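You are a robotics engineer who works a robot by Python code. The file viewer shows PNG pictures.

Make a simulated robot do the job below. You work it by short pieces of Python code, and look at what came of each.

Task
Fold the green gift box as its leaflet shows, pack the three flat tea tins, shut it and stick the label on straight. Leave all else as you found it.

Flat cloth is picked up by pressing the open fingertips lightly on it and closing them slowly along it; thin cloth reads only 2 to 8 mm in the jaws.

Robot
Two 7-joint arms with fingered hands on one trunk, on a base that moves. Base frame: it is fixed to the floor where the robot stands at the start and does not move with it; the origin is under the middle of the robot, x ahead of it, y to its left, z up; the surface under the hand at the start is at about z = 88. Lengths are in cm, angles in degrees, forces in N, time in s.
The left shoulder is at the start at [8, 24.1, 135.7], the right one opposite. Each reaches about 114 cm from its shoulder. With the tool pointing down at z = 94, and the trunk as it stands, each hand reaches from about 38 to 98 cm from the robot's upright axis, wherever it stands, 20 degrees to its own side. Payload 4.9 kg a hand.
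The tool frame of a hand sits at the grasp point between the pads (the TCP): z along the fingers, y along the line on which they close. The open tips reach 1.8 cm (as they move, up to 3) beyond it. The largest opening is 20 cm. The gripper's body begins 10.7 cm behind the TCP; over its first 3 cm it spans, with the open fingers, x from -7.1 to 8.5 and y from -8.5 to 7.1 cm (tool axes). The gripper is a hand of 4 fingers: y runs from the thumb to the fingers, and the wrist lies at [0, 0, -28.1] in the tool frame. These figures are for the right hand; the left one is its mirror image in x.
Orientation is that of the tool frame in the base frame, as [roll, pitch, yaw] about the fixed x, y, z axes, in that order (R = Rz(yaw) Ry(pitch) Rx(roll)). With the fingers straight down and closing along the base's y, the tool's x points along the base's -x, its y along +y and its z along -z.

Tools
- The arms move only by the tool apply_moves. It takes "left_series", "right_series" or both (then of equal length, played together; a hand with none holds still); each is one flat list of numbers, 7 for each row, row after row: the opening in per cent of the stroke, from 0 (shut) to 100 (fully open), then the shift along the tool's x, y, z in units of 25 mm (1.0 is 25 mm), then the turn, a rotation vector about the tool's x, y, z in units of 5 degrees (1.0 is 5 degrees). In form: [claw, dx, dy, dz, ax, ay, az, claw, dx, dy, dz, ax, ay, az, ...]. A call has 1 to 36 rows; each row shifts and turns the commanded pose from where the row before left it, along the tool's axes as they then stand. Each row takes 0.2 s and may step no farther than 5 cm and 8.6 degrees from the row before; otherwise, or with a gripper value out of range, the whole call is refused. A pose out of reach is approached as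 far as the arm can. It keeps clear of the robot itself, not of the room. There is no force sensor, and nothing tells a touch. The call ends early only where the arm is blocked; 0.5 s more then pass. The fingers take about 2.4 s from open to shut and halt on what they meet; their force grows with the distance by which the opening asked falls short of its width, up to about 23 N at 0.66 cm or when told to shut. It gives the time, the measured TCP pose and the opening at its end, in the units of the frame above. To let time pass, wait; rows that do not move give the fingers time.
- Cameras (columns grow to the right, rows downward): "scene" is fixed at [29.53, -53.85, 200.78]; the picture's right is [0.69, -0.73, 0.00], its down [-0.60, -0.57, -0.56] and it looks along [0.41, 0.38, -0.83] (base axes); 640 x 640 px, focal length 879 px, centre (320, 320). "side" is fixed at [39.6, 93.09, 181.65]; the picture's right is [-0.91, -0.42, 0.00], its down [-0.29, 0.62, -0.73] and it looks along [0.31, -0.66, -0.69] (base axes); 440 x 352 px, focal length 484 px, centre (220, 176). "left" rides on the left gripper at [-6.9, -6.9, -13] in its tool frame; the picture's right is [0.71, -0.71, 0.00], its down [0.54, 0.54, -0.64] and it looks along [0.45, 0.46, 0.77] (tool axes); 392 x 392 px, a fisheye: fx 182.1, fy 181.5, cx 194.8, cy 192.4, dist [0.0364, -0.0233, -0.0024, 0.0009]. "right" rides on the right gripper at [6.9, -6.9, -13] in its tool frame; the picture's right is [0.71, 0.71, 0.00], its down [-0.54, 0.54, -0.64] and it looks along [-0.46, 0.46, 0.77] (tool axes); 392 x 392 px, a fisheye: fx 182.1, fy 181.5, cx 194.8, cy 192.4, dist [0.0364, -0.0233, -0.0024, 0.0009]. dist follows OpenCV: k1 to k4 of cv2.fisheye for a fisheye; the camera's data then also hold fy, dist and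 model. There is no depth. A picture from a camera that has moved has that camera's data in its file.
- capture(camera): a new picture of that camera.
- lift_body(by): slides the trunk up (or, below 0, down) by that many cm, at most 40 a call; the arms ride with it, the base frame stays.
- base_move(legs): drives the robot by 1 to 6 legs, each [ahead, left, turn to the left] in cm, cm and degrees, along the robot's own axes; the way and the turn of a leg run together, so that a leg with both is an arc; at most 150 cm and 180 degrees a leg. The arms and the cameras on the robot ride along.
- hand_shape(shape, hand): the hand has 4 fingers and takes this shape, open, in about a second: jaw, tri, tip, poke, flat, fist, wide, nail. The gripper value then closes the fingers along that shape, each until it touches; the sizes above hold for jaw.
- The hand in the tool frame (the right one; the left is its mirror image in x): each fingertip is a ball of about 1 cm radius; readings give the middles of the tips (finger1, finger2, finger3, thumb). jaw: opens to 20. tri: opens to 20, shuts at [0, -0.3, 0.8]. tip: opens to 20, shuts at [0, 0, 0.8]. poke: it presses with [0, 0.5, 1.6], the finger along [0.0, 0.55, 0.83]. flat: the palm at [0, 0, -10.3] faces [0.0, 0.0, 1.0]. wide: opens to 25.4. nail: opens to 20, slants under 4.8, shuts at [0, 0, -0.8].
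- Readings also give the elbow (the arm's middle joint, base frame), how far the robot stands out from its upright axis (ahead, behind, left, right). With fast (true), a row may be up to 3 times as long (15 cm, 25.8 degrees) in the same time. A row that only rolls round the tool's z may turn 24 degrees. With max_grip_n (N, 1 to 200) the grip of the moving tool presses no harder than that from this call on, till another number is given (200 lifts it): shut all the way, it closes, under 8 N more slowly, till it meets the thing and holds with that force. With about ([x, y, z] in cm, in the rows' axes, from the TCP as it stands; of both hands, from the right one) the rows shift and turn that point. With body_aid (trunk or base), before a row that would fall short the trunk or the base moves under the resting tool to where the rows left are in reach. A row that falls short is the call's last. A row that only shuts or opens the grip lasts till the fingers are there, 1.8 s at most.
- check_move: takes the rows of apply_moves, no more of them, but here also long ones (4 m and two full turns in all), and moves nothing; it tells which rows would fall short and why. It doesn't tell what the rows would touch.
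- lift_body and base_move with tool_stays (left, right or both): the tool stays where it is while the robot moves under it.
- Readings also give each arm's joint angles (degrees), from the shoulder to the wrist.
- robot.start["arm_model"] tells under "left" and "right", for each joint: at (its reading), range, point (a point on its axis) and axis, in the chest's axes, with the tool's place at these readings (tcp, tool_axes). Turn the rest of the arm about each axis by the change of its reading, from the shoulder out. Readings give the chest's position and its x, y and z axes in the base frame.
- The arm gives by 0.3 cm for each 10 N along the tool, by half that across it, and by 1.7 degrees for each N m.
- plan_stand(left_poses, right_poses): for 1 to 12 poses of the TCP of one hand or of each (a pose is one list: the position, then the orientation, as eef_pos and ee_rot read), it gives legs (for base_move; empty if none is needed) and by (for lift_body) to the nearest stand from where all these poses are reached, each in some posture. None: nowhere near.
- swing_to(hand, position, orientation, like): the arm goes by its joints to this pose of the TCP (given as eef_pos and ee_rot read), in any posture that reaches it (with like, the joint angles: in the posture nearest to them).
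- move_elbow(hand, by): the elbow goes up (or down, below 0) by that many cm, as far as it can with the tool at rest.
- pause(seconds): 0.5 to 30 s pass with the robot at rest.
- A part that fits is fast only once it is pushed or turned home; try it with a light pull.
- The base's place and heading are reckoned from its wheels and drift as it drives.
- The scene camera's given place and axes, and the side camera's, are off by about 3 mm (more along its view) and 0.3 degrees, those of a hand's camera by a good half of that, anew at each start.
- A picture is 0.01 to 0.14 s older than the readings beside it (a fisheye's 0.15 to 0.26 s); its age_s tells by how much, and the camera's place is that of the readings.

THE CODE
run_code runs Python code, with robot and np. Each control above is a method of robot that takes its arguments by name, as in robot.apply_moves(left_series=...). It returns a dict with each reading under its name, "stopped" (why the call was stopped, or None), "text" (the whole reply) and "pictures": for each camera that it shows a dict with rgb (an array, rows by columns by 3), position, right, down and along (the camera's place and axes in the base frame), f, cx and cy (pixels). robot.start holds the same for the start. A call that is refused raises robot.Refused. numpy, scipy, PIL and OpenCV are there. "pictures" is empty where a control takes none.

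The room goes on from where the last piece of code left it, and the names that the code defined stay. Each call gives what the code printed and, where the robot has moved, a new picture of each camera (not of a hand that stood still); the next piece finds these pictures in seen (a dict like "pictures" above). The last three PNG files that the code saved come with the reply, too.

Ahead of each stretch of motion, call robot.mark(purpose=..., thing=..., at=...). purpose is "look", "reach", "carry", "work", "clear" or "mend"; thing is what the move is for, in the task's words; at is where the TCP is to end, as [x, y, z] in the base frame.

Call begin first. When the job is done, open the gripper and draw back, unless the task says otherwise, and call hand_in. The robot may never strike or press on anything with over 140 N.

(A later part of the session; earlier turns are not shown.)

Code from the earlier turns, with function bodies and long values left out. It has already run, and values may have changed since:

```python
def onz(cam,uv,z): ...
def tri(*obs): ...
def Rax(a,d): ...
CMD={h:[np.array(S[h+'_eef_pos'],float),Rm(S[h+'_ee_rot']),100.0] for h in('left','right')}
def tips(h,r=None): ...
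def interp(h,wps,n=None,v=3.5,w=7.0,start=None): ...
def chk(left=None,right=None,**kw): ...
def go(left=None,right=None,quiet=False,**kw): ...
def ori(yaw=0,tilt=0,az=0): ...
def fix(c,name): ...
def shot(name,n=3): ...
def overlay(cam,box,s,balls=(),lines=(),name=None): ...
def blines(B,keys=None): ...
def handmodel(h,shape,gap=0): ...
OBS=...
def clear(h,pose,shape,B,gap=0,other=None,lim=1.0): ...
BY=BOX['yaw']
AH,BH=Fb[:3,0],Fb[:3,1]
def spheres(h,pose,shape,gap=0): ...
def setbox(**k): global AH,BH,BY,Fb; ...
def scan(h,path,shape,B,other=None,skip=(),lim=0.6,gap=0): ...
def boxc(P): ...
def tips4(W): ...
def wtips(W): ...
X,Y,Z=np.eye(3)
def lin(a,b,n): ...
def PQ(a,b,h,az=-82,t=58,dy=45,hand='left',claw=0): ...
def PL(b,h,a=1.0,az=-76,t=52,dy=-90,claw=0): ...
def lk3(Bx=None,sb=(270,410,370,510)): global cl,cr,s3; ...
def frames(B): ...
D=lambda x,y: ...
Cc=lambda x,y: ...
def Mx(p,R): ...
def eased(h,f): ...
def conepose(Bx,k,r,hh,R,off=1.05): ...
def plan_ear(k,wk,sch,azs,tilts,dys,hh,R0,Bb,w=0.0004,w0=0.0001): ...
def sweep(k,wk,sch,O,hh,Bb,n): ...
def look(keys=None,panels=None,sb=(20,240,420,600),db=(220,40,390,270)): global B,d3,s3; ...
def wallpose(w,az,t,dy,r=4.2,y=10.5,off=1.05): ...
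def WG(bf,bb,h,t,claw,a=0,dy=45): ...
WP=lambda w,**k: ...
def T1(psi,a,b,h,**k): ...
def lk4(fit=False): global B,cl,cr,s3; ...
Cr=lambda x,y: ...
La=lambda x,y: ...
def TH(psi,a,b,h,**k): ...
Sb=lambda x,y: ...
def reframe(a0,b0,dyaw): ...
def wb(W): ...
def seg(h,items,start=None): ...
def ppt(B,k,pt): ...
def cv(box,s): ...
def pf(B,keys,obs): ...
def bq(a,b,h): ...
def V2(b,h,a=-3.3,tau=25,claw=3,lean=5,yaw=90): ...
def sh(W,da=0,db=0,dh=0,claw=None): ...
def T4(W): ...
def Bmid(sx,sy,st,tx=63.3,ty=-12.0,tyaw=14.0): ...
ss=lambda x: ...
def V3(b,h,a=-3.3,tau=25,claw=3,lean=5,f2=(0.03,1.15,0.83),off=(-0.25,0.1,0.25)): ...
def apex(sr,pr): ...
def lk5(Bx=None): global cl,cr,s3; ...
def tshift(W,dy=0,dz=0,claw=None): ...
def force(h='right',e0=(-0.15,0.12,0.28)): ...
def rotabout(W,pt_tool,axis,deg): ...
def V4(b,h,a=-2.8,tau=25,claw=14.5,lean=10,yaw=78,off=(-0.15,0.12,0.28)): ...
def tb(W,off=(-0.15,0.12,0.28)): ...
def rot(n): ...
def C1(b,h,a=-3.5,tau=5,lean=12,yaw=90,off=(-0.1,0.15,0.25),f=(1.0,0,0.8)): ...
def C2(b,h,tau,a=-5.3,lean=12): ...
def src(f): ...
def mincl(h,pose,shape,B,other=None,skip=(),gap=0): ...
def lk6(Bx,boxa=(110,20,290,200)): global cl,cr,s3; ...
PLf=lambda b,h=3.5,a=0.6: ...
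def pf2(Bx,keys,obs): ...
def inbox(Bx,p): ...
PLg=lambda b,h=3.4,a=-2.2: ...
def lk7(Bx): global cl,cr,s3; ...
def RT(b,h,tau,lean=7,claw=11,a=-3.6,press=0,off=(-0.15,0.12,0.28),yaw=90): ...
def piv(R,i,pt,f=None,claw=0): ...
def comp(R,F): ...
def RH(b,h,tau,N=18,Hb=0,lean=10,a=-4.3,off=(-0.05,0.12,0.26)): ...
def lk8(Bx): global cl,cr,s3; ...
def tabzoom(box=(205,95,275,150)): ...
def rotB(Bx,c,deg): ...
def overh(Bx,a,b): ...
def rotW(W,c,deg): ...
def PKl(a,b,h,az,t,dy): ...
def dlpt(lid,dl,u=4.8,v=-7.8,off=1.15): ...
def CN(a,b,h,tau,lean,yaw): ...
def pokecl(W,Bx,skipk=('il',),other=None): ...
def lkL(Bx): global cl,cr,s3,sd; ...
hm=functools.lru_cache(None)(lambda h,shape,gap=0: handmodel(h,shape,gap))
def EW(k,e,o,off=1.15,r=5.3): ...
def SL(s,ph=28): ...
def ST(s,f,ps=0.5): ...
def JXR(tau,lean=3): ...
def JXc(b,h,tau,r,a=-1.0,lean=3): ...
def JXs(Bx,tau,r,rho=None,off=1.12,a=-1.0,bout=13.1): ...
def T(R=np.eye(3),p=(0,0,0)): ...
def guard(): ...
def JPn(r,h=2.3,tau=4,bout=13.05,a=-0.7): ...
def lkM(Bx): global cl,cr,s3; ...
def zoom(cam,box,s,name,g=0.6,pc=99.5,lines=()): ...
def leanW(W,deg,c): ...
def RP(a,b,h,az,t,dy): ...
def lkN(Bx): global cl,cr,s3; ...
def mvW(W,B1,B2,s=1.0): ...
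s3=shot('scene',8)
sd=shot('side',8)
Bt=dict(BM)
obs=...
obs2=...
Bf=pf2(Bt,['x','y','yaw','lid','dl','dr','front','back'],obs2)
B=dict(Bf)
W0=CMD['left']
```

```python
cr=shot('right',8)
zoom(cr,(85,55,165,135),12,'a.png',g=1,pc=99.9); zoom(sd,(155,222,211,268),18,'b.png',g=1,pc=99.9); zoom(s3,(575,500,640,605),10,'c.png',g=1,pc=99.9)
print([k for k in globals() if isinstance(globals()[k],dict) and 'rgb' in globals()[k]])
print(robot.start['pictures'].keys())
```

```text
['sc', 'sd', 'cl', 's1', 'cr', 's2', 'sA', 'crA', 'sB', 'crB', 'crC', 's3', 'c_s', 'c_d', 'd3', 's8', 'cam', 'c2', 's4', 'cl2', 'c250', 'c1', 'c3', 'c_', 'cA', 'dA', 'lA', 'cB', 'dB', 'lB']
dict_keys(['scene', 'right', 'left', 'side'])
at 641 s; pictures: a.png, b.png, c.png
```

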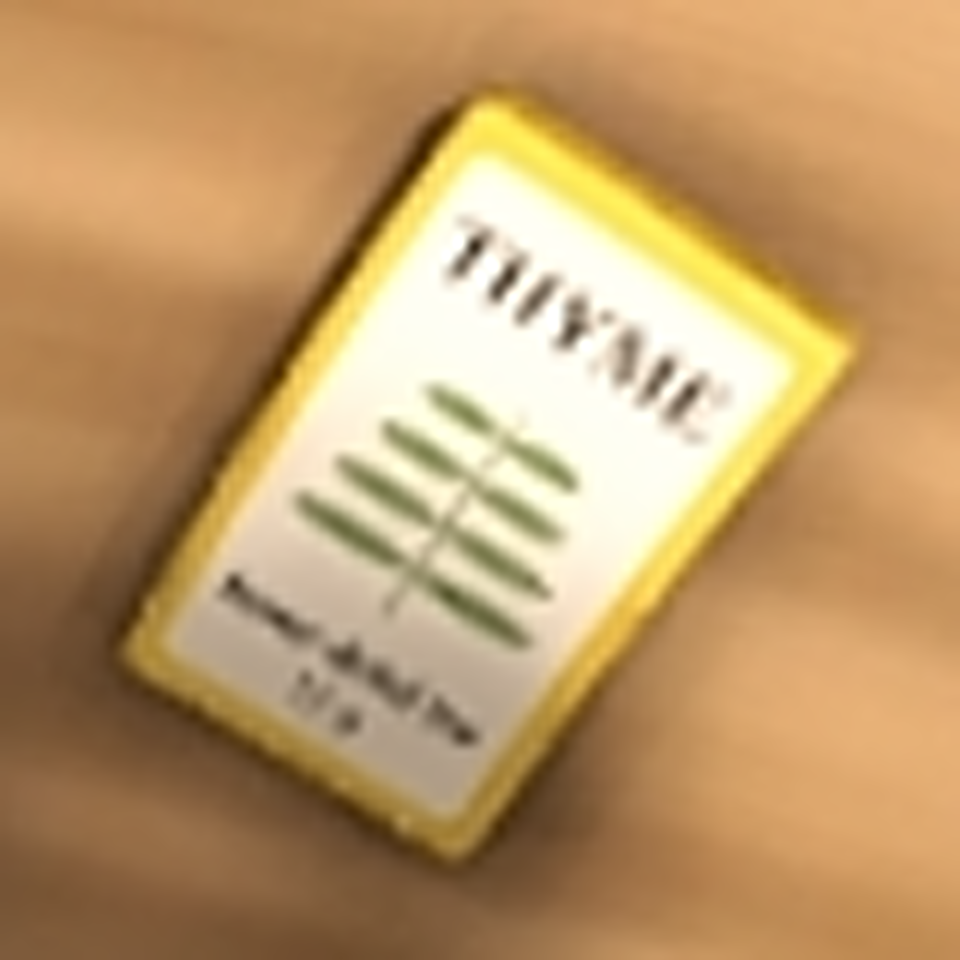

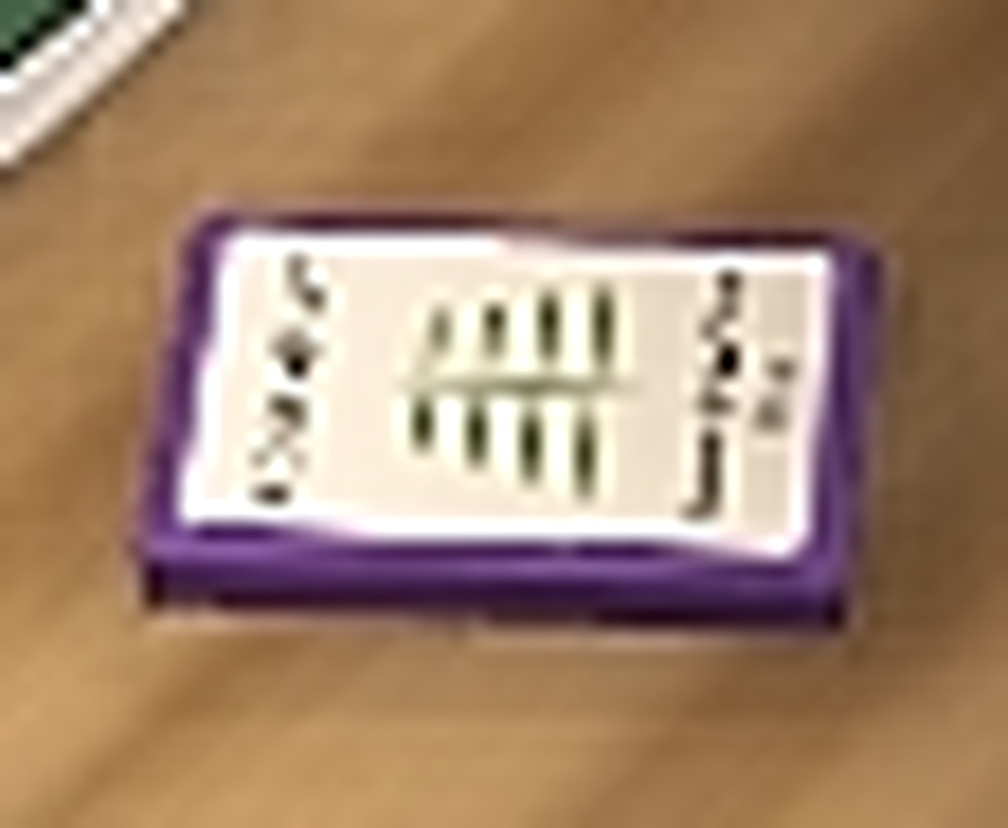

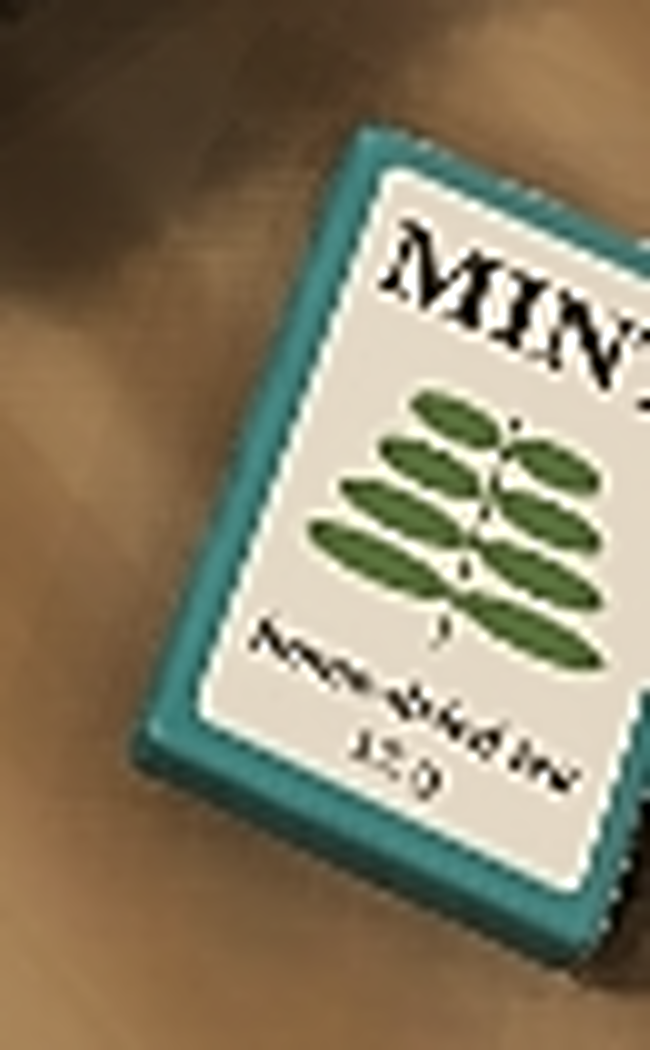

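```python
def px(o,s,p): return (o[0]+p[0]/s-.5,o[1]+p[1]/s-.5)
def rect(cam,o,s,pts,z):
    P=np.array([onz(cam,px(o,s,p),z) for p in pts])
    e=[np.linalg.norm(P[(i+1)%len(P)]-P[i]) for i in range(len(P))]
    an=[np.degrees(np.arctan2(*(P[(i+1)%len(P)]-P[i])[1::-1])) for i in range(len(P))]
    print(P[:,:2].round(2).tolist(),'c',P.mean(0).round(2),'len',np.round(e,2),'ang',np.round(an,1)); return P
print('thyme'); rect(cr,(85,55),12,[(487,85),(862,340),(455,868),(118,655)],89.5)
print(' label'); rect(cr,(85,55),12,[(487,148),(800,358),(448,820),(165,635)],89.5)
print('rosemary'); rect(sd,(155,222),18,[(195,210),(885,238),(848,590),(135,555)],89.5)
print(' label'); rect(sd,(155,222),18,[(228,230),(835,252),(803,558),(178,523)],89.5)
print(' bottom'); rect(sd,(155,222),18,[(145,610),(845,635)],88.0)
print('mint'); rect(s3,(575,500),10,[(365,120),(140,735),(590,940)],89.5)
print(' label'); rect(s3,(575,500),10,[(388,165),(195,715),(577,895)],89.5)
print(' bottom'); rect(s3,(575,500),10,[(130,765),(570,972)],88.0)
s0=fix(robot.start['pictures']['scene'],'scene'); d0=fix(robot.start['pictures']['side'],'side')
zoom(s0,(120,195,190,265),14,'a.png',g=1,pc=99.9)
overlay(s0,(0,0,640,640),1,name='b.png')
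```

```text
thyme
[[46.16, -41.0], [49.13, -36.09], [57.19, -41.09], [54.07, -45.94]] c [ 51.64 -41.03  89.5 ] len [5.74 9.49 5.77 9.32] ang [  58.9  -31.7 -122.8  148. ]
 label
[[46.97, -40.94], [49.44, -36.83], [56.43, -41.18], [53.76, -45.21]] c [ 51.65 -41.04  89.5 ] len [4.8  8.23 4.84 8.02] ang [  59.   -31.9 -123.5  147.8]
rosemary
[[84.23, 29.12], [75.45, 25.56], [73.24, 31.11], [82.01, 34.59]] c [78.73 30.09 89.5 ] len [9.47 5.98 9.44 5.9 ] ang [-157.9  111.8   21.6  -68. ]
 label
[[83.64, 29.24], [75.96, 26.07], [74.01, 30.89], [81.76, 33.89]] c [78.84 30.02 89.5 ] len [8.31 5.2  8.31 5.01] ang [-157.6  112.    21.1  -68. ]
 bottom
[[82.12, 34.37], [73.49, 30.78]] c [77.81 32.58 88.  ] len [9.35 9.35] ang [-157.4   22.6]
mint
[[88.73, -52.26], [79.66, -54.7], [81.35, -60.32]] c [ 83.25 -55.76  89.5 ] len [ 9.39  5.86 10.93] ang [-164.9  -73.3   47.5]
 label
[[88.4, -52.83], [80.37, -55.07], [81.73, -59.89]] c [ 83.5  -55.93  89.5 ] len [8.34 5.01 9.72] ang [-164.4  -74.2   46.6]
 bottom
[[79.92, -54.84], [81.52, -60.44]] c [ 80.72 -57.64  88.  ] len [5.82 5.82] ang [-74. 106.]
at 641 s; pictures: a.png, b.png
```

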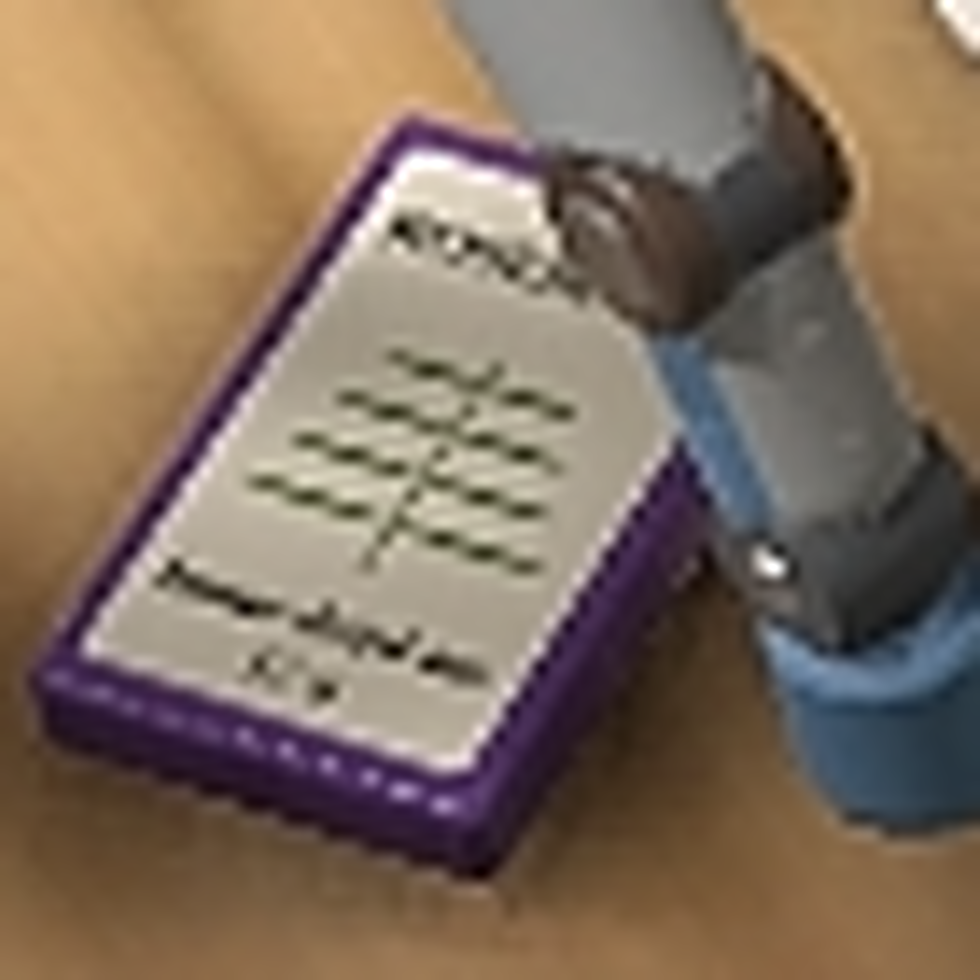

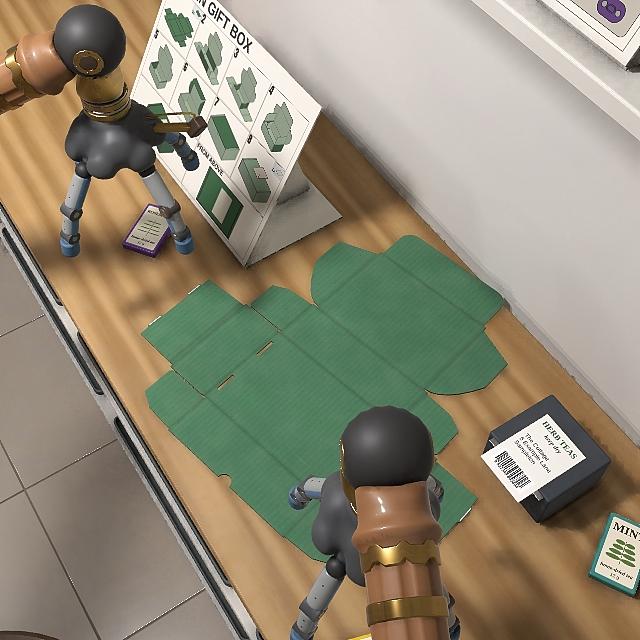

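```python
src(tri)
for a_,b_ in (((412,148),(178,523)),((80,652),(803,558)),((455,775),(835,252))):
    print(tri([(s0,px((120,195),14,a_)),(sd,px((155,222),18,b_))]) if True else '')
rect(s0,(120,195),14,[(412,148),(80,652),(455,775)],89.5)
rect(s0,(120,195),14,[(412,115),(30,680),(480,825)],89.5)
rect(s0,(120,195),14,[(40,742),(490,880)],88.0)
print(OBS.keys())
```

```text
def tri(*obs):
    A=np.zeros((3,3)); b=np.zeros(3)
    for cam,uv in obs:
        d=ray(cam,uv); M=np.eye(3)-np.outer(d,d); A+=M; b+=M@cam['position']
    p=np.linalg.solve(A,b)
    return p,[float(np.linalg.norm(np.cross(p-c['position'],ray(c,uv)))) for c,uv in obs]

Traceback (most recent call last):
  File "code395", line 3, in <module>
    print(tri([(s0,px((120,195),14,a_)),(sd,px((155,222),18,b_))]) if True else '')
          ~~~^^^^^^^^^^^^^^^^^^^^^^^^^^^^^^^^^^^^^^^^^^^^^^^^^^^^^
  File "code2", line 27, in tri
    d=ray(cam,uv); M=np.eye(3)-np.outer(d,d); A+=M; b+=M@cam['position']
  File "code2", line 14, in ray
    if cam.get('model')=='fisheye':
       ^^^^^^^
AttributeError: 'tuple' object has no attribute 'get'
at 641 s; pictures: none, as the robot has not moved
```

```python
for a_,b_ in (((412,148),(178,523)),((80,652),(803,558)),((455,775),(835,252))):
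    print(tri((s0,px((120,195),14,a_)),(sd,px((155,222),18,b_))))
rect(s0,(120,195),14,[(412,148),(80,652),(455,775)],89.5)
rect(s0,(120,195),14,[(412,115),(30,680),(480,825)],89.5)
rect(s0,(120,195),14,[(40,742),(490,880)],88.0)
print(OBS.keys())
overlay(sd,(335,95,395,135),16,name='a.png')
```

```text
(array([81.89, 33.76, 89.32]), [0.0455082868488208, 0.045508286848827094])
(array([74.18, 30.71, 89.26]), [0.0759862947530425, 0.07598629475307868])
(array([75.98, 26.04, 89.46]), [0.003976946918140239, 0.003976946918141326])
[[81.86, 33.63], [74.17, 30.54], [75.95, 26.0]] c [77.33 30.06 89.5 ] len [8.29 4.88 9.65] ang [-158.1  -68.5   52.3]
[[82.2, 34.03], [73.5, 30.64], [75.67, 25.24]] c [77.12 29.97 89.5 ] len [ 9.34  5.82 10.96] ang [-158.7  -68.1   53.4]
[[73.58, 30.97], [75.84, 25.6]] c [74.71 28.29 88.  ] len [5.83 5.83] ang [-67.2 112.8]
dict_keys(['table', 'dispenser', 'leaflet', 'wall', 'thyme', 'rosemary'])
at 641 s; pictures: a.png
```

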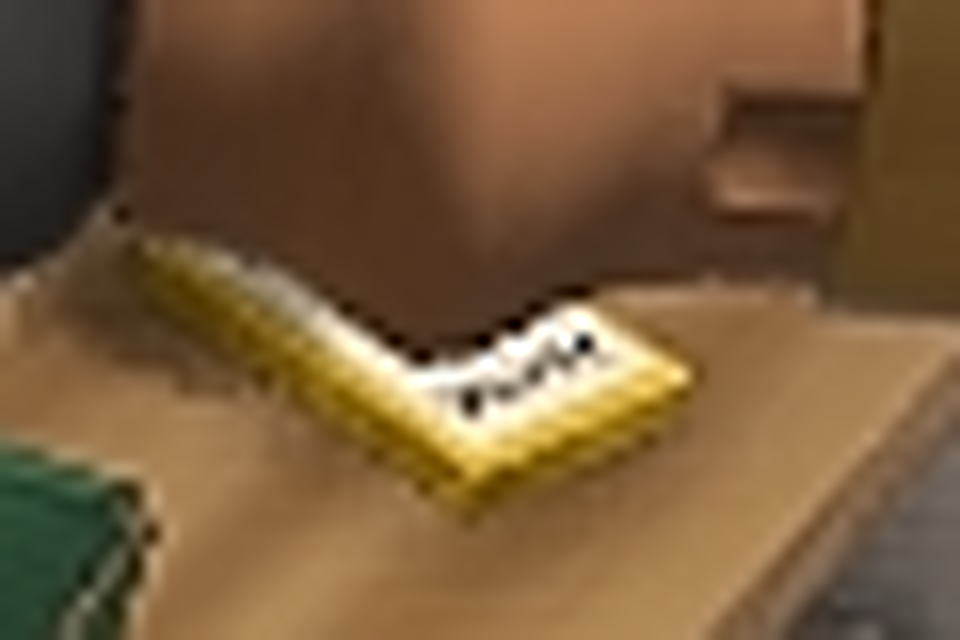

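```python
TIN={'thyme':(51.65,-41.05,-32.0),'mint':(85.12,-56.36,15.8),'rosemary':(78.92,29.92,21.8)}
E0=np.array([-0.15,0.1,0.15])
def TG(name,dy,z,claw,tilt=0,az=0):
    x,y,yw=TIN[name]; R=ori(yw+dy,tilt,az)
    return [np.array([x,y,z])-R@np.array([0,0,.8])-E0*np.array([1,1,0]),R,claw]
W0=CMD['left']; print(tb([W0[0],W0[1],24],off=(-.2,.07,-.1)))
def LX(a,b,h,claw,lean=2): 
    R=JXR(0,lean); return [bq(a,b,h)-R@np.array([0,0,.8]),R,claw]
Wo=[W0[0],W0[1],24]
Wu=LX(-0.5,11.6,9.4,24,0); Wc=LX(-0.5,11.55,9.3,0,0); Wp=LX(-0.35,11.5,8.45,0,0)
pl=seg('left',[(Wo,3)])+interp('left',[Wu],start=Wo,v=2.5)
pl+=seg('left',[(Wc,4),(Wp,2)],start=Wu)
scan('left',pl,'jaw',B,lim=0.3)
Rt=TG('thyme',-45,95,60)
pr=interp('right',[Rt],n=len(pl))
scan('right',pr,'jaw',B,lim=1.0)
chk(left=pl,right=pr)
```

```text
[[1.63, 9.15, 2.49], [-3.17, 9.26, 2.24], [-3.04, 14.06, 1.91], [1.76, 13.95, 2.16]]
0 [64.6 -1.8 91.2] f1/efl:0.0 f1_tip/efl:-0.4 f2/efl:-0.4 f2_tip/efl:-0.5 f3_tip/efl:-0.1 th_tip/efl:-0.0 f3/ebl:-0.3 f3_tip/ebl:-0.3 th/ebl:0.0 th_tip/ebl:-0.4 f1/sl:-0.3 f1_tip/sl:-0.7 f2/sl:-0.1 f2_tip/sl:-0.2 f3/sl:-0.0 f3_tip/sl:-0.1 th/sl:-0.3 th_tip/sl:-0.8 f2/pl:0.2 f3/pl:0.2 f1_tip/il:-0.0 f2/il:-0.8 f2_tip/il:-0.9 f3/il:-0.7 f3_tip/il:-0.8 th_tip/il:-0.1
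1 [64.6 -1.8 91.2] f1/efl:0.0 f1_tip/efl:-0.4 f2/efl:-0.4 f2_tip/efl:-0.5 f3_tip/efl:-0.1 th_tip/efl:-0.0 f3/ebl:-0.3 f3_tip/ebl:-0.3 th/ebl:0.0 th_tip/ebl:-0.4 f1/sl:-0.3 f1_tip/sl:-0.7 f2/sl:-0.1 f2_tip/sl:-0.2 f3/sl:-0.0 f3_tip/sl:-0.1 th/sl:-0.3 th_tip/sl:-0.8 f2/pl:0.2 f3/pl:0.2 f1_tip/il:-0.0 f2/il:-0.8 f2_tip/il:-0.9 f3/il:-0.7 f3_tip/il:-0.8 th_tip/il:-0.1
2 [64.6 -1.8 91.2] f1/efl:0.0 f1_tip/efl:-0.4 f2/efl:-0.4 f2_tip/efl:-0.5 f3_tip/efl:-0.1 th_tip/efl:-0.0 f3/ebl:-0.3 f3_tip/ebl:-0.3 th/ebl:0.0 th_tip/ebl:-0.4 f1/sl:-0.3 f1_tip/sl:-0.7 f2/sl:-0.1 f2_tip/sl:-0.2 f3/sl:-0.0 f3_tip/sl:-0.1 th/sl:-0.3 th_tip/sl:-0.8 f2/pl:0.2 f3/pl:0.2 f1_tip/il:-0.0 f2/il:-0.8 f2_tip/il:-0.9 f3/il:-0.7 f3_tip/il:-0.8 th_tip/il:-0.1
3 [64.6 -1.8 92.1] f1/efl:0.0 f1_tip/efl:-0.4 f2/efl:-0.4 f2_tip/efl:-0.5 f3_tip/efl:-0.0 th_tip/efl:0.0 f3/ebl:-0.3 f3_tip/ebl:-0.3 th/ebl:-0.0 th_tip/ebl:-0.3 f1/sl:-0.3 f1_tip/sl:-0.7 f2/sl:-0.0 f2_tip/sl:-0.2 f3/sl:0.0 f3_tip/sl:-0.1 th/sl:-0.3 th_tip/sl:-0.8 f2/pl:-0.1 f3/pl:-0.1 f1_tip/il:-0.0 f2/il:-0.8 f2_tip/il:-0.9 f3/il:-0.7 f3_tip/il:-0.8 th_tip/il:-0.0
4 [64.6 -1.8 93.9] f1/efl:0.2 f1_tip/efl:-0.4 f2/efl:-0.0 f2_tip/efl:-0.5 f3_tip/efl:0.1 th_tip/efl:0.1 f3_tip/ebl:-0.2 th_tip/ebl:-0.2 f1/sl:-0.3 f1_tip/sl:-0.7 f2/sl:0.0 f2_tip/sl:-0.2 f3/sl:0.0 f3_tip/sl:-0.1 th/sl:-0.4 th_tip/sl:-0.7 f1/pl:-0.3 f1_tip/pl:-0.0 f2/pl:-0.7 f2_tip/pl:-0.3 f3/pl:-0.7 f3_tip/pl:-0.3 th/pl:-0.4 th_tip/pl:-0.1 f1_tip/il:-0.0 f2/il:-0.7 f2_tip/il:-0.9 f3/il:-0.7 f3_tip/il:-0.9 th_tip/il:-0.0
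5 [64.7 -1.8 95.6] body/lid:0.2 body/tuck:0.2 f1_tip/efl:-0.3 f2_tip/efl:-0.3 f3_tip/ebl:0.0 th_tip/ebl:0.0 body/dl:0.3 f1_tip/sl:-0.7 f2_tip/sl:-0.2 f3_tip/sl:-0.2 th_tip/sl:-0.7 f1_tip/pl:-0.5 f2_tip/pl:-0.7 f3_tip/pl:-0.7 th_tip/pl:-0.5 f1_tip/il:-0.0 f2_tip/il:-0.9 f3_tip/il:-0.9 th_tip/il:-0.0
6 [64.7 -1.8 97.4] body/lid:0.0 body/tuck:-0.1 body/dl:0.1 f1_tip/sl:0.1 th_tip/sl:0.2 f1_tip/pl:0.1 f2_tip/pl:0.1 f3_tip/pl:0.1 th_tip/pl:0.2 f2_tip/il:0.1 f3_tip/il:0.1
7 [64.7 -1.8 98.3] body/lid:-0.1 body/tuck:-0.3 body/dl:0.2
8 [64.7 -1.8 98.3] body/lid:-0.1 body/tuck:-0.3 body/dl:0.2
9 [64.7 -1.8 98.2] body/lid:-0.1 body/tuck:-0.3 body/dl:0.2
10 [64.7 -1.8 98.2] body/lid:-0.1 body/tuck:-0.3 body/dl:0.2
11 [64.7 -1.9 98.2] body/lid:-0.1 body/tuck:-0.3 body/dl:0.2
12 [64.7 -1.9 97.8] body/lid:-0.2 body/tuck:-0.3 body/dl:-0.0
13 [64.8 -1.9 97.4] body/lid:-0.2 body/tuck:-0.4 body/dl:-0.1 f1_tip/sl:0.1 th_tip/sl:0.1 f1_tip/pl:0.1 f2_tip/pl:0.1 f3_tip/pl:0.1 th_tip/pl:0.1 f2_tip/il:0.1 f3_tip/il:0.1
every row is in reach
left fingertips at the last pose, as now bent (base frame): [[63.7, -0.4, 96.9], [63.5, -3.0, 96.8], [65.8, -3.2, 96.9], [66.2, -0.7, 96.8]]
right fingertips at the last pose, as now bent (base frame): [[51.9, -39.9, 94.9], [52.8, -40.9, 95.0], [52.1, -42.0, 95.0], [51.3, -41.1, 95.2]]
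at 641 s; pictures: scene, side
```

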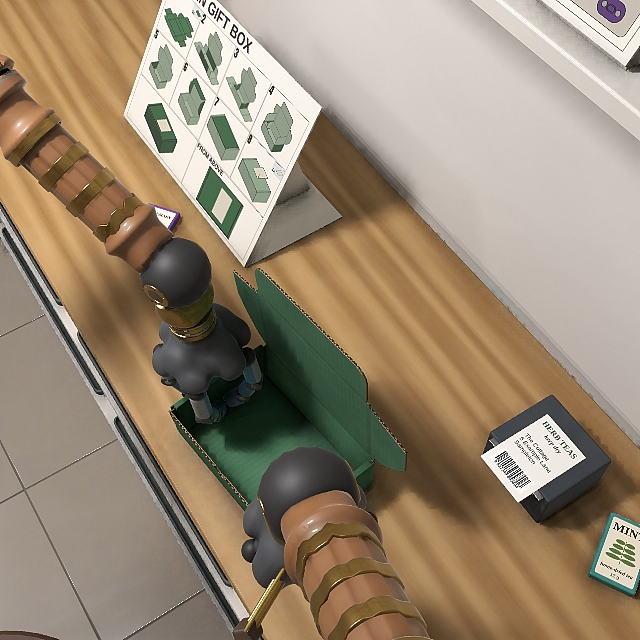

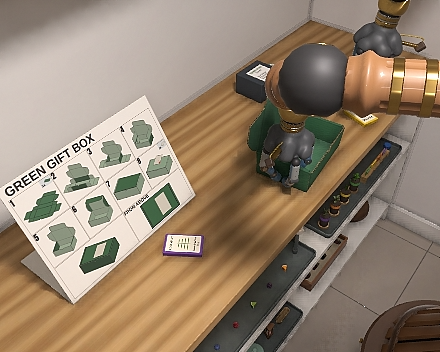

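```python
Wu=LX(-0.8,11.6,9.4,24,0); Wc=LX(-0.8,11.55,9.0,0,0)
pl=seg('left',[(Wo,4)])+interp('left',[Wu],start=Wo,v=2.5)
pl+=seg('left',[(Wc,3)],start=Wu)
scan('left',pl,'jaw',B,lim=0.3,gap=None)
pr=interp('right',[Rt],n=len(pl))
robot.mark(purpose='reach',thing='left wall of the gift box (left hand), thyme tin (right hand)',at=Wc[0].round(1).tolist())
r=go(left=pl,right=pr,max_grip_n=200)
print([boxc(p).round(2).tolist() for p in tips('left')])
s3=shot('scene',6); sd=shot('side',6); cl=shot('left',6); cr=shot('right',6)
zoom(s3,(150,340,290,480),7,'a.png',pc=85,lines=blines(B,('pl',))); zoom(cl,(100,100,300,300),5,'b.png',pc=85,lines=blines(B,('pl',)))
def tinlines(name,z=89.35):
    x,y,yw=TIN[name]; Rr=Rax(Z,yw); return [np.array([[x,y,z]]*5)+np.array([[4.68,2.92,0],[4.68,-2.92,0],[-4.68,-2.92,0],[-4.68,2.92,0],[4.68,2.92,0]])@Rr.T]
zoom(cr,(110,60,280,230),6,'c.png',g=1,lines=tinlines('thyme'))
```

```text
7 [64.4 -1.8 97.4] body/lid:0.3 body/tuck:0.1
8 [64.4 -1.8 98.3] body/lid:0.2 body/tuck:0.0
9 [64.4 -1.8 98.2] body/lid:0.2 body/tuck:0.0
10 [64.4 -1.8 98. ] body/lid:0.2 body/tuck:0.0
11 [64.4 -1.8 97.9] body/lid:0.2 body/tuck:0.0
t 644.3 stopped None
left jaw p [64.21 -1.8  97.94] err [-0.15  0.03  0.04] rerr [ 0.3   0.11 -0.11] gap 2.68 q [14.6, 95.1, -121.5, 94.6, 92.8, -58.3, -63.9] elb [52.21, 32.04, 147.88]
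   tips tool [[-2.21, 0.07, 0.79], [0.07, 2.09, 0.77], [2.13, 0.03, 0.81], [0.0, -2.32, 0.74]]
   tips base [[62.79, -0.1, 97.16], [62.61, -3.14, 97.17], [65.5, -3.49, 97.12], [66.03, -0.36, 97.2]]
right jaw p [ 51.63 -40.96  96.  ] err [-0.17  0.19  0.2 ] rerr [ 0.29  0.07 -0.2 ] gap 8.93 q [68.6, 96.8, -126.7, 118.6, 77.3, -54.5, 39.0] elb [27.34, -64.58, 148.72]
   tips tool [[5.4, 0.03, 0.77], [-0.03, 5.38, 0.8], [-5.38, -0.03, 0.79], [0.07, -5.45, 0.77]]
   tips base [[50.46, -35.68, 95.26], [56.88, -39.79, 95.2], [52.79, -46.21, 95.18], [46.3, -42.1, 95.23]]
[[-2.56, 13.08, 9.06], [-2.39, 10.04, 9.07], [0.53, 10.03, 9.02], [0.69, 13.2, 9.1]]
at 645 s; pictures: scene, right, left, side, a.png, b.png, c.png
```

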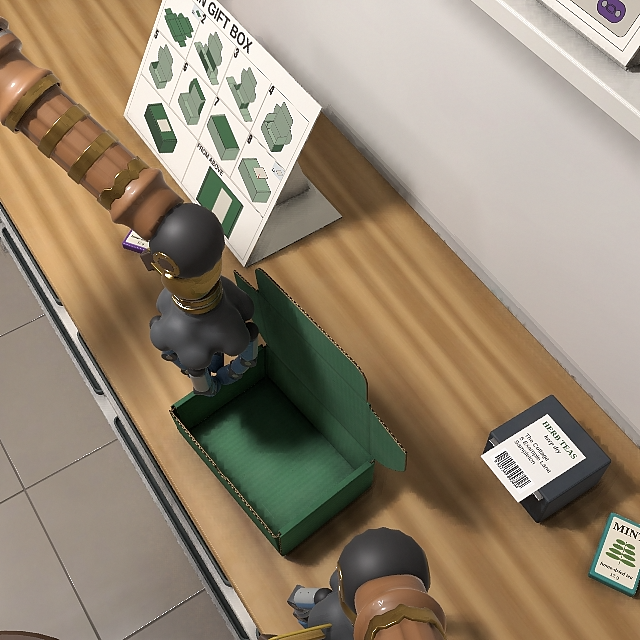

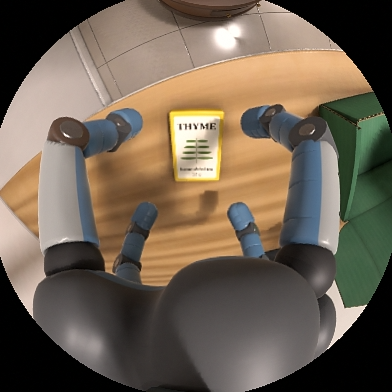

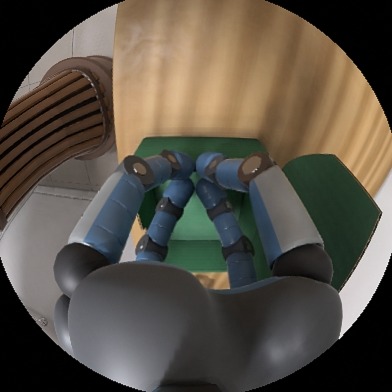

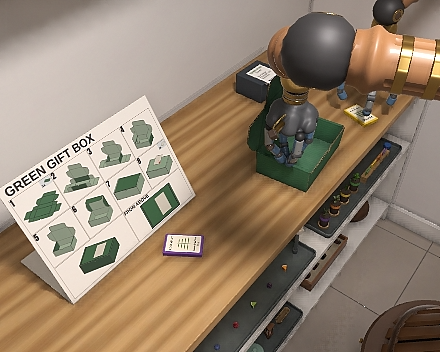

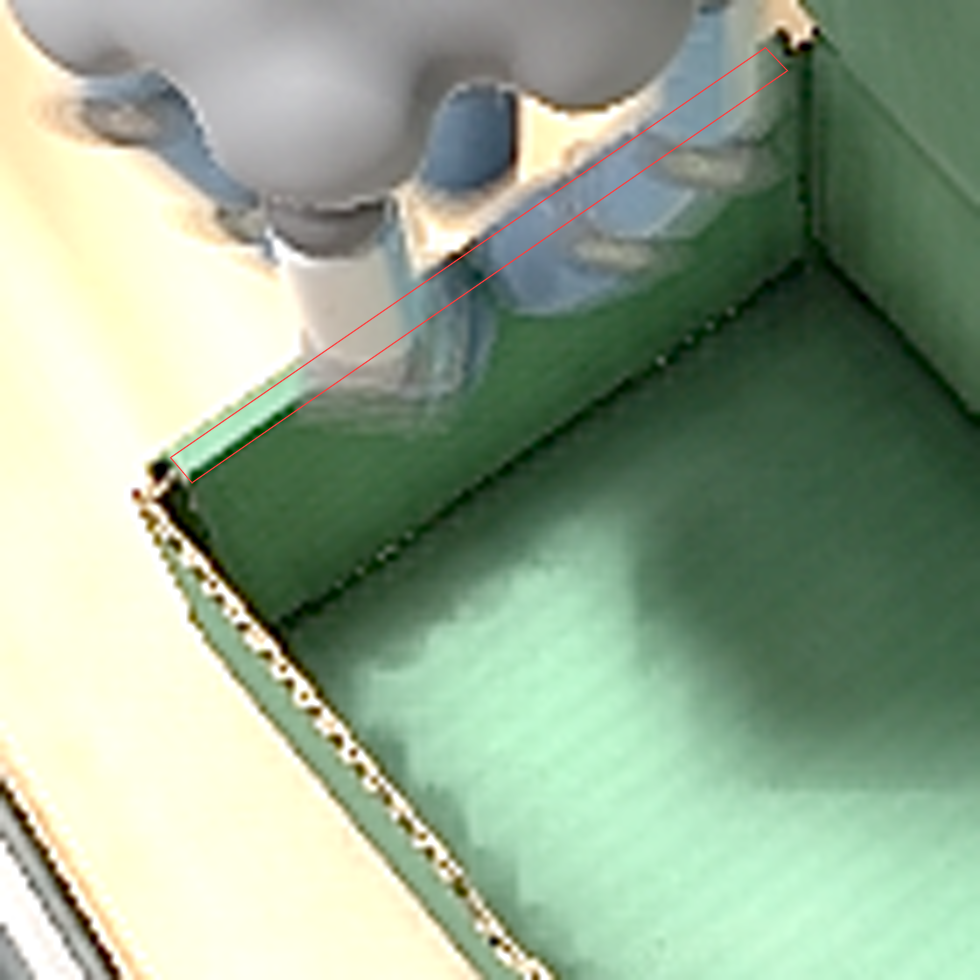

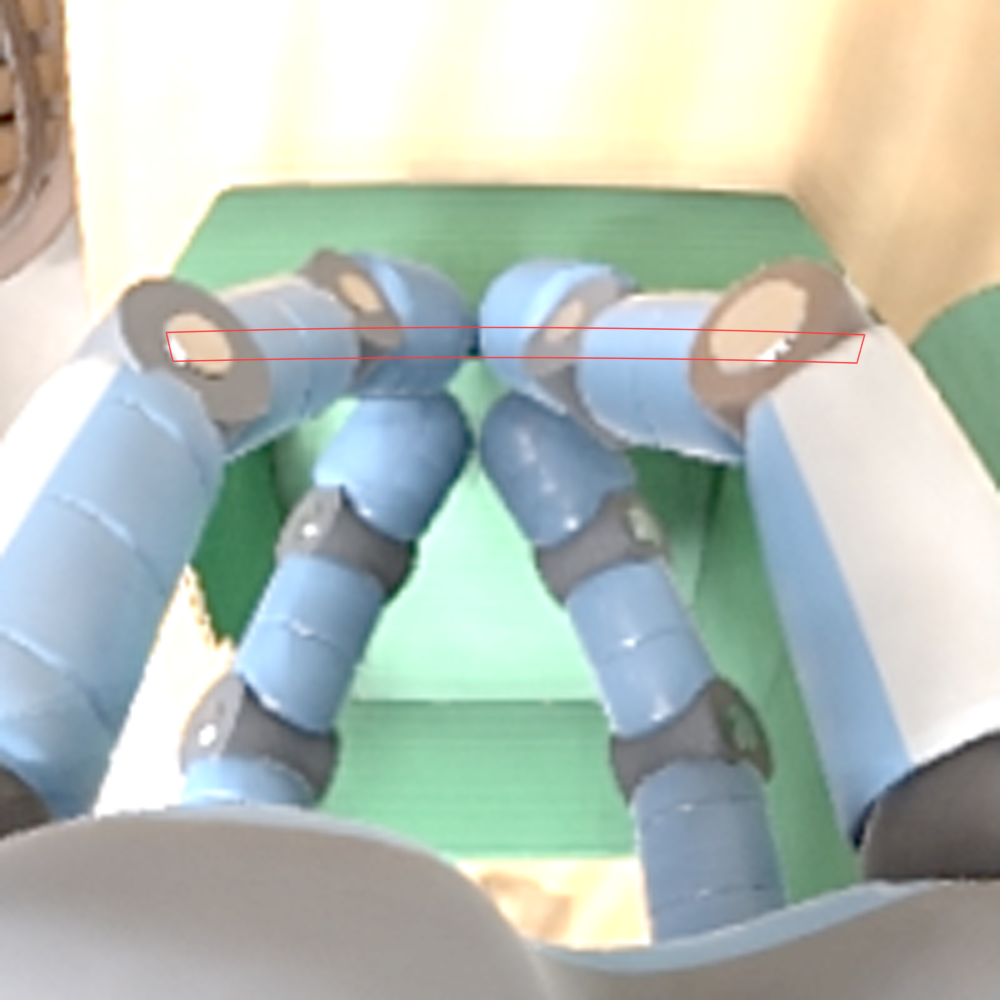

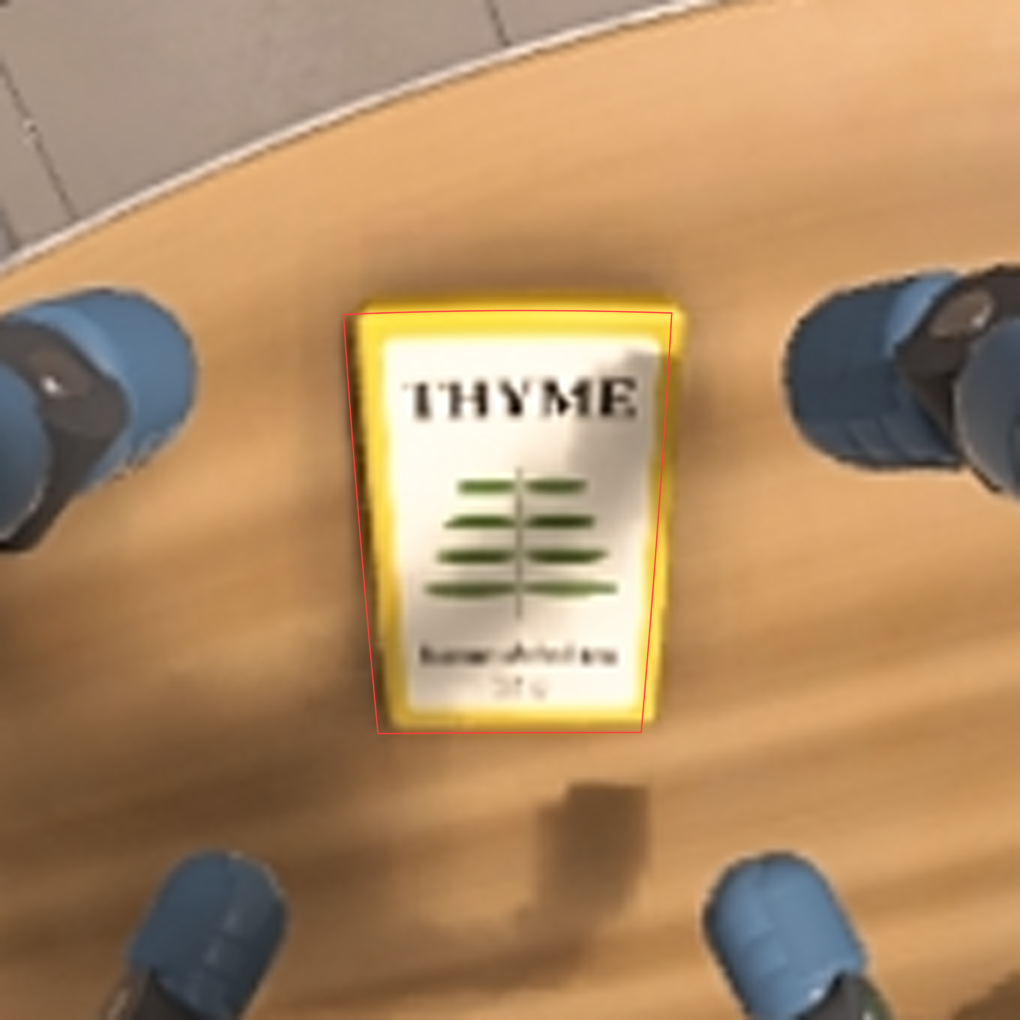

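```python
P=rect(cr,(110,60),6,[(380,338),(660,335),(645,708),(408,710)],89.35)
c_=P.mean(0); TIN['thyme']=(c_[0],c_[1],-32.0)
Wp=LX(-0.6,11.6,7.5,0,0)
pl=seg('left',[(LX(-0.7,11.6,8.4,0,0),1),(Wp,3),(Wp,1)])
Rg=TG('thyme',-45,89.0,56)
pr=seg('right',[(TG('thyme',-45,90.2,58),3),(Rg,2)])
robot.mark(purpose='work',thing='left wall of the gift box: press its tabs home',at=Wp[0].round(1).tolist())
r=go(left=pl,right=pr)
print([boxc(p).round(2).tolist() for p in tips('left')],force('left',(-.15,.05,.05)))
s3=shot('scene',6); cr=shot('right',6)
zoom(s3,(150,340,290,480),7,'a.png',pc=85,lines=blines(B,('pl',)))
zoom(cr,(110,60,280,230),6,'c.png',g=1,lines=tinlines('thyme'))
```

```text
[[46.88, -40.76], [49.5, -36.48], [56.64, -40.67], [53.92, -45.07]] c [ 51.74 -40.74  89.35] len [5.02 8.28 5.17 8.26] ang [  58.6  -30.4 -121.7  148.5]
t 646.5 stopped None
left jaw p [64.27 -1.84 97.57] err [-0.3  -0.04  1.17] rerr [ 0.17  0.26 -0.31] gap 0.0 q [14.1, 94.7, -121.7, 93.4, 93.5, -58.3, -65.1] elb [52.14, 31.7, 147.02]
   tips tool [[-1.1, -0.1, 0.98], [0.09, 0.77, 1.15], [1.12, -0.06, 0.97], [0.07, -0.9, 0.9]]
   tips base [[63.67, -0.91, 96.6], [63.71, -2.38, 96.42], [65.0, -2.68, 96.59], [65.02, -1.34, 96.67]]
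right jaw p [ 51.74 -40.74  89.98] err [-0.15  0.1   0.18] rerr [ 0.04 -0.19 -0.3 ] gap 11.05 q [66.4, 91.3, -130.6, 113.7, 72.2, -52.6, 40.2] elb [28.81, -64.12, 144.14]
   tips tool [[6.61, -0.03, 0.83], [-0.05, 6.49, 0.76], [-6.38, 0.03, 0.82], [-0.06, -6.52, 0.79]]
   tips base [[50.26, -34.3, 89.15], [58.08, -39.36, 89.24], [53.17, -46.96, 89.16], [45.4, -42.23, 89.17]]
[[-1.6, 12.38, 8.5], [-1.38, 10.92, 8.32], [-0.06, 10.77, 8.49], [-0.2, 12.11, 8.57]] [  9.   7. -37.]
at 646 s; pictures: scene, right, left, side, a.png, c.png
```

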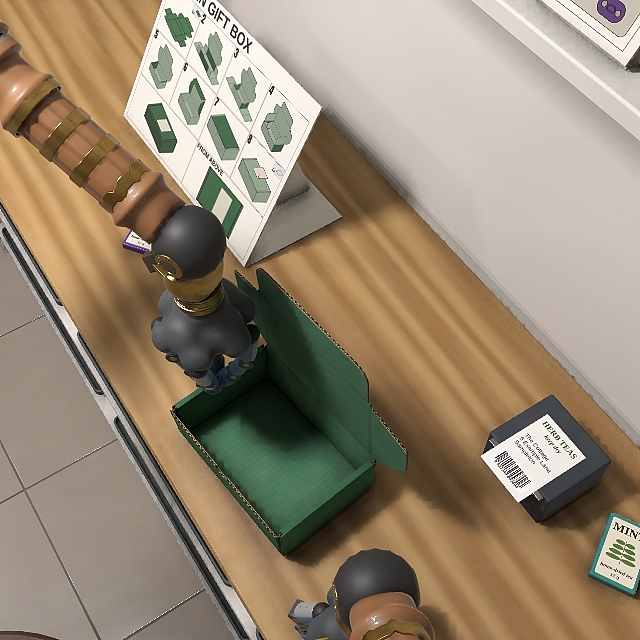

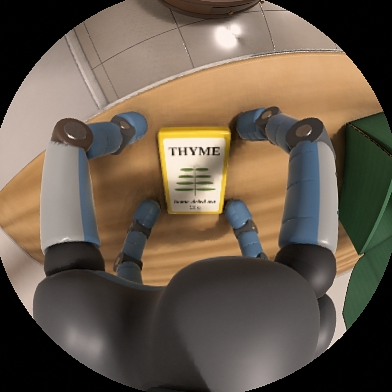

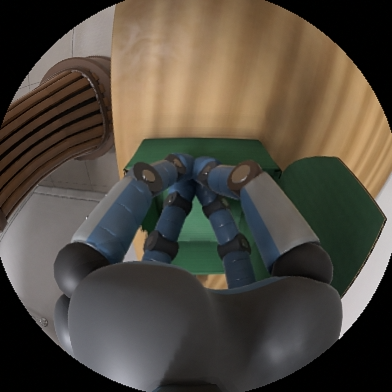

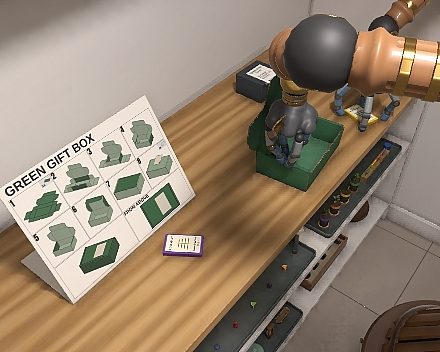

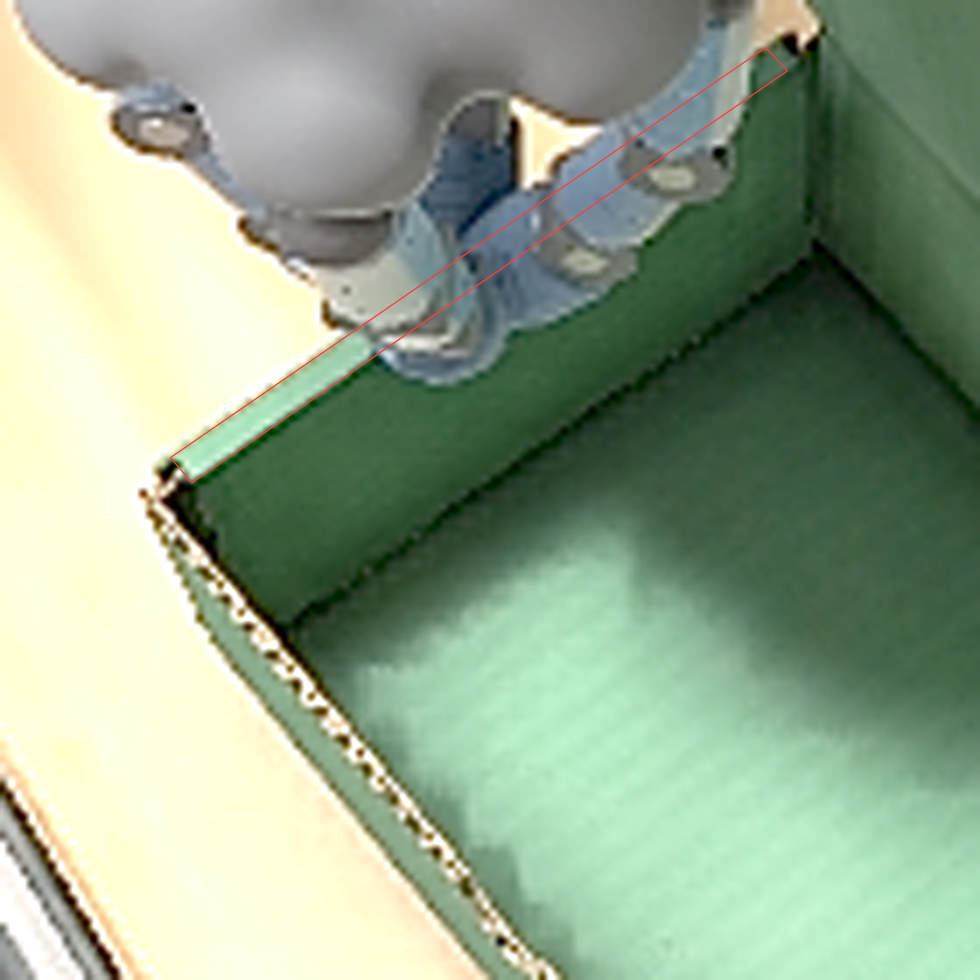

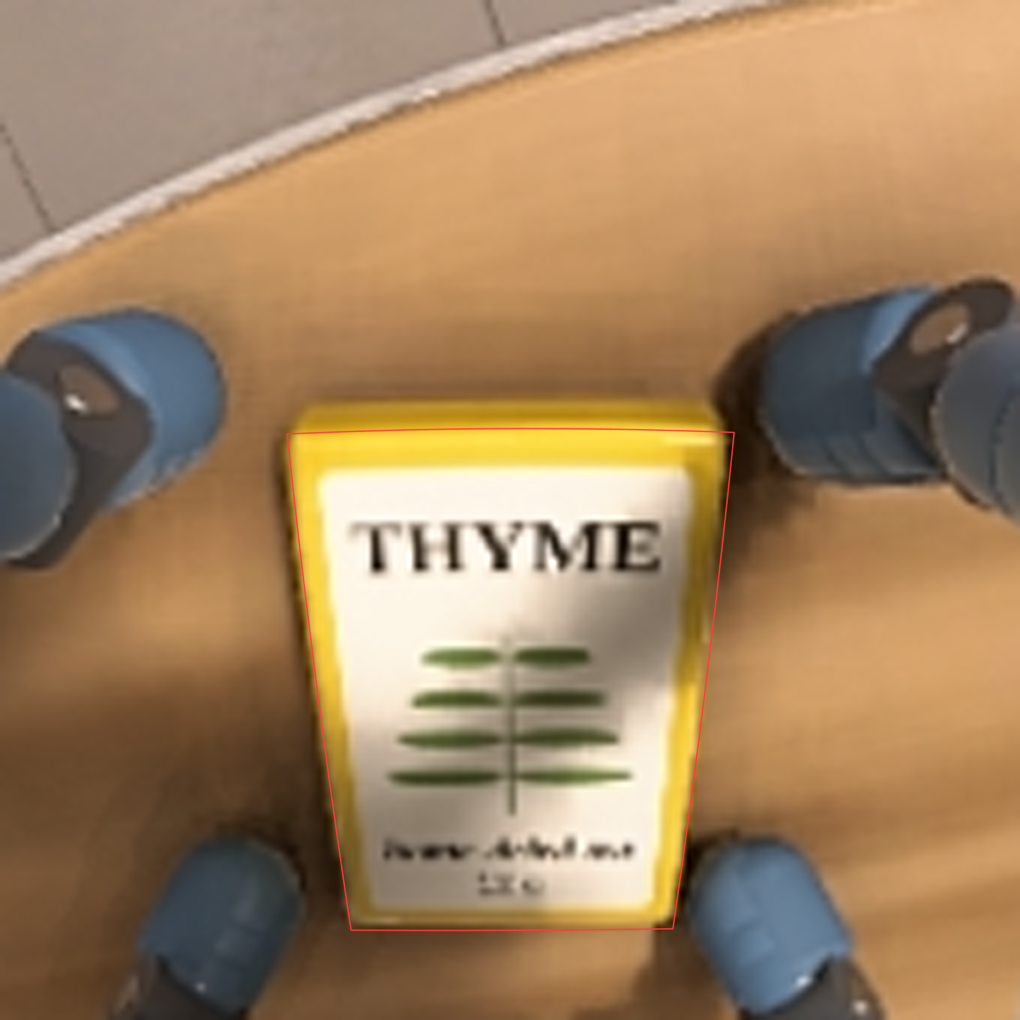

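```python
Rro=TG('rosemary',135,94.5,57)
print(clear('left',TG('rosemary',135,89,57),'jaw',B,gap=11.4,lim=3))
print(clear('left',Rro,'jaw',B,gap=11.4,lim=3))
print(clear('right',TG('mint',-45,89,55),'jaw',B,gap=11,lim=3))
W1=LX(-1.2,12.0,11,0,0); W2=[bq(-2.5,22,13),ori(135),30]; W3=[np.array([70,23,99.]),ori(150),57]
pl=interp('left',[W1,W2,W3,Rro],v=4)
scan('left',pl,'jaw',B,lim=1.5,gap=None); print(len(pl))
def BX(hn,a,b,h,claw,lean=0):
    R=Rax(BH,-lean)@ori(BY+(-45 if hn=='right' else 135)); return [bq(a,b,h)-R@np.array([0,0,.8])-E0*np.array([1,1,0]),R,claw]
for h_ in (1.1,2.45,3.8,8,10):
    print(h_,clear('right',BX('right',-0.5,0,h_,52,1),'jaw',B,gap=10.4,lim=1.0))
chk(left=pl)
```

```text
f1/table:2.3 f1_tip/table:-0.1 f2/table:2.3 f2_tip/table:-0.1 f3/table:2.3 f3_tip/table:-0.1 th/table:2.3 th_tip/table:-0.1 f3/leaflet:2.3 f3_tip/leaflet:1.2 f1/rosemary:1.4 f1_tip/rosemary:0.8 f2/rosemary:1.1 f2_tip/rosemary:0.4 f3/rosemary:0.6 f3_tip/rosemary:-1.1 th/rosemary:1.6 th_tip/rosemary:1.1

f1/table:2.3 f1_tip/table:-0.1 f2/table:2.3 f2_tip/table:-0.1 f3/table:2.3 f3_tip/table:-0.1 th/table:2.3 th_tip/table:-0.1 f2/dispenser:-0.1 f2_tip/dispenser:1.8
0 [64.2 -1.7 98.5] body/lid:0.4 body/tuck:0.1 body/dl:0.7 f1_tip/sl:1.2 f2_tip/sl:1.3 f3_tip/sl:1.3 th_tip/sl:1.2 f1_tip/pl:1.2 f2_tip/pl:1.2 f3_tip/pl:1.2 th_tip/pl:1.2 f1_tip/il:1.5 f2_tip/il:1.2 f3_tip/il:1.2 th_tip/il:1.5
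1 [ 64.   -0.6 100.3] body/tuck:0.6
13
1.1 f1_tip/base:-0.1 f2_tip/base:0.0 f3_tip/base:0.0 th_tip/base:-0.1 f1/front:0.8 th/front:0.8 body/lid:0.5 f1_tip/table:0.1 f2_tip/table:0.2 f3_tip/table:0.2 th_tip/table:0.1
2.45 body/lid:0.4
3.8 body/lid:0.3
8 f2/lid:1.0 f3/lid:1.0 body/lid:0.0 body/tuck:-0.1
10 f2/lid:0.8 f3/lid:0.8 body/lid:0.2 body/tuck:-0.2
every row is in reach
left fingertips at the last pose, as now bent (base frame): [[78.0, 30.4, 94.4], [78.7, 29.1, 94.2], [80.0, 29.4, 94.5], [79.3, 30.7, 94.5]]
at 646 s; pictures: scene, side
```

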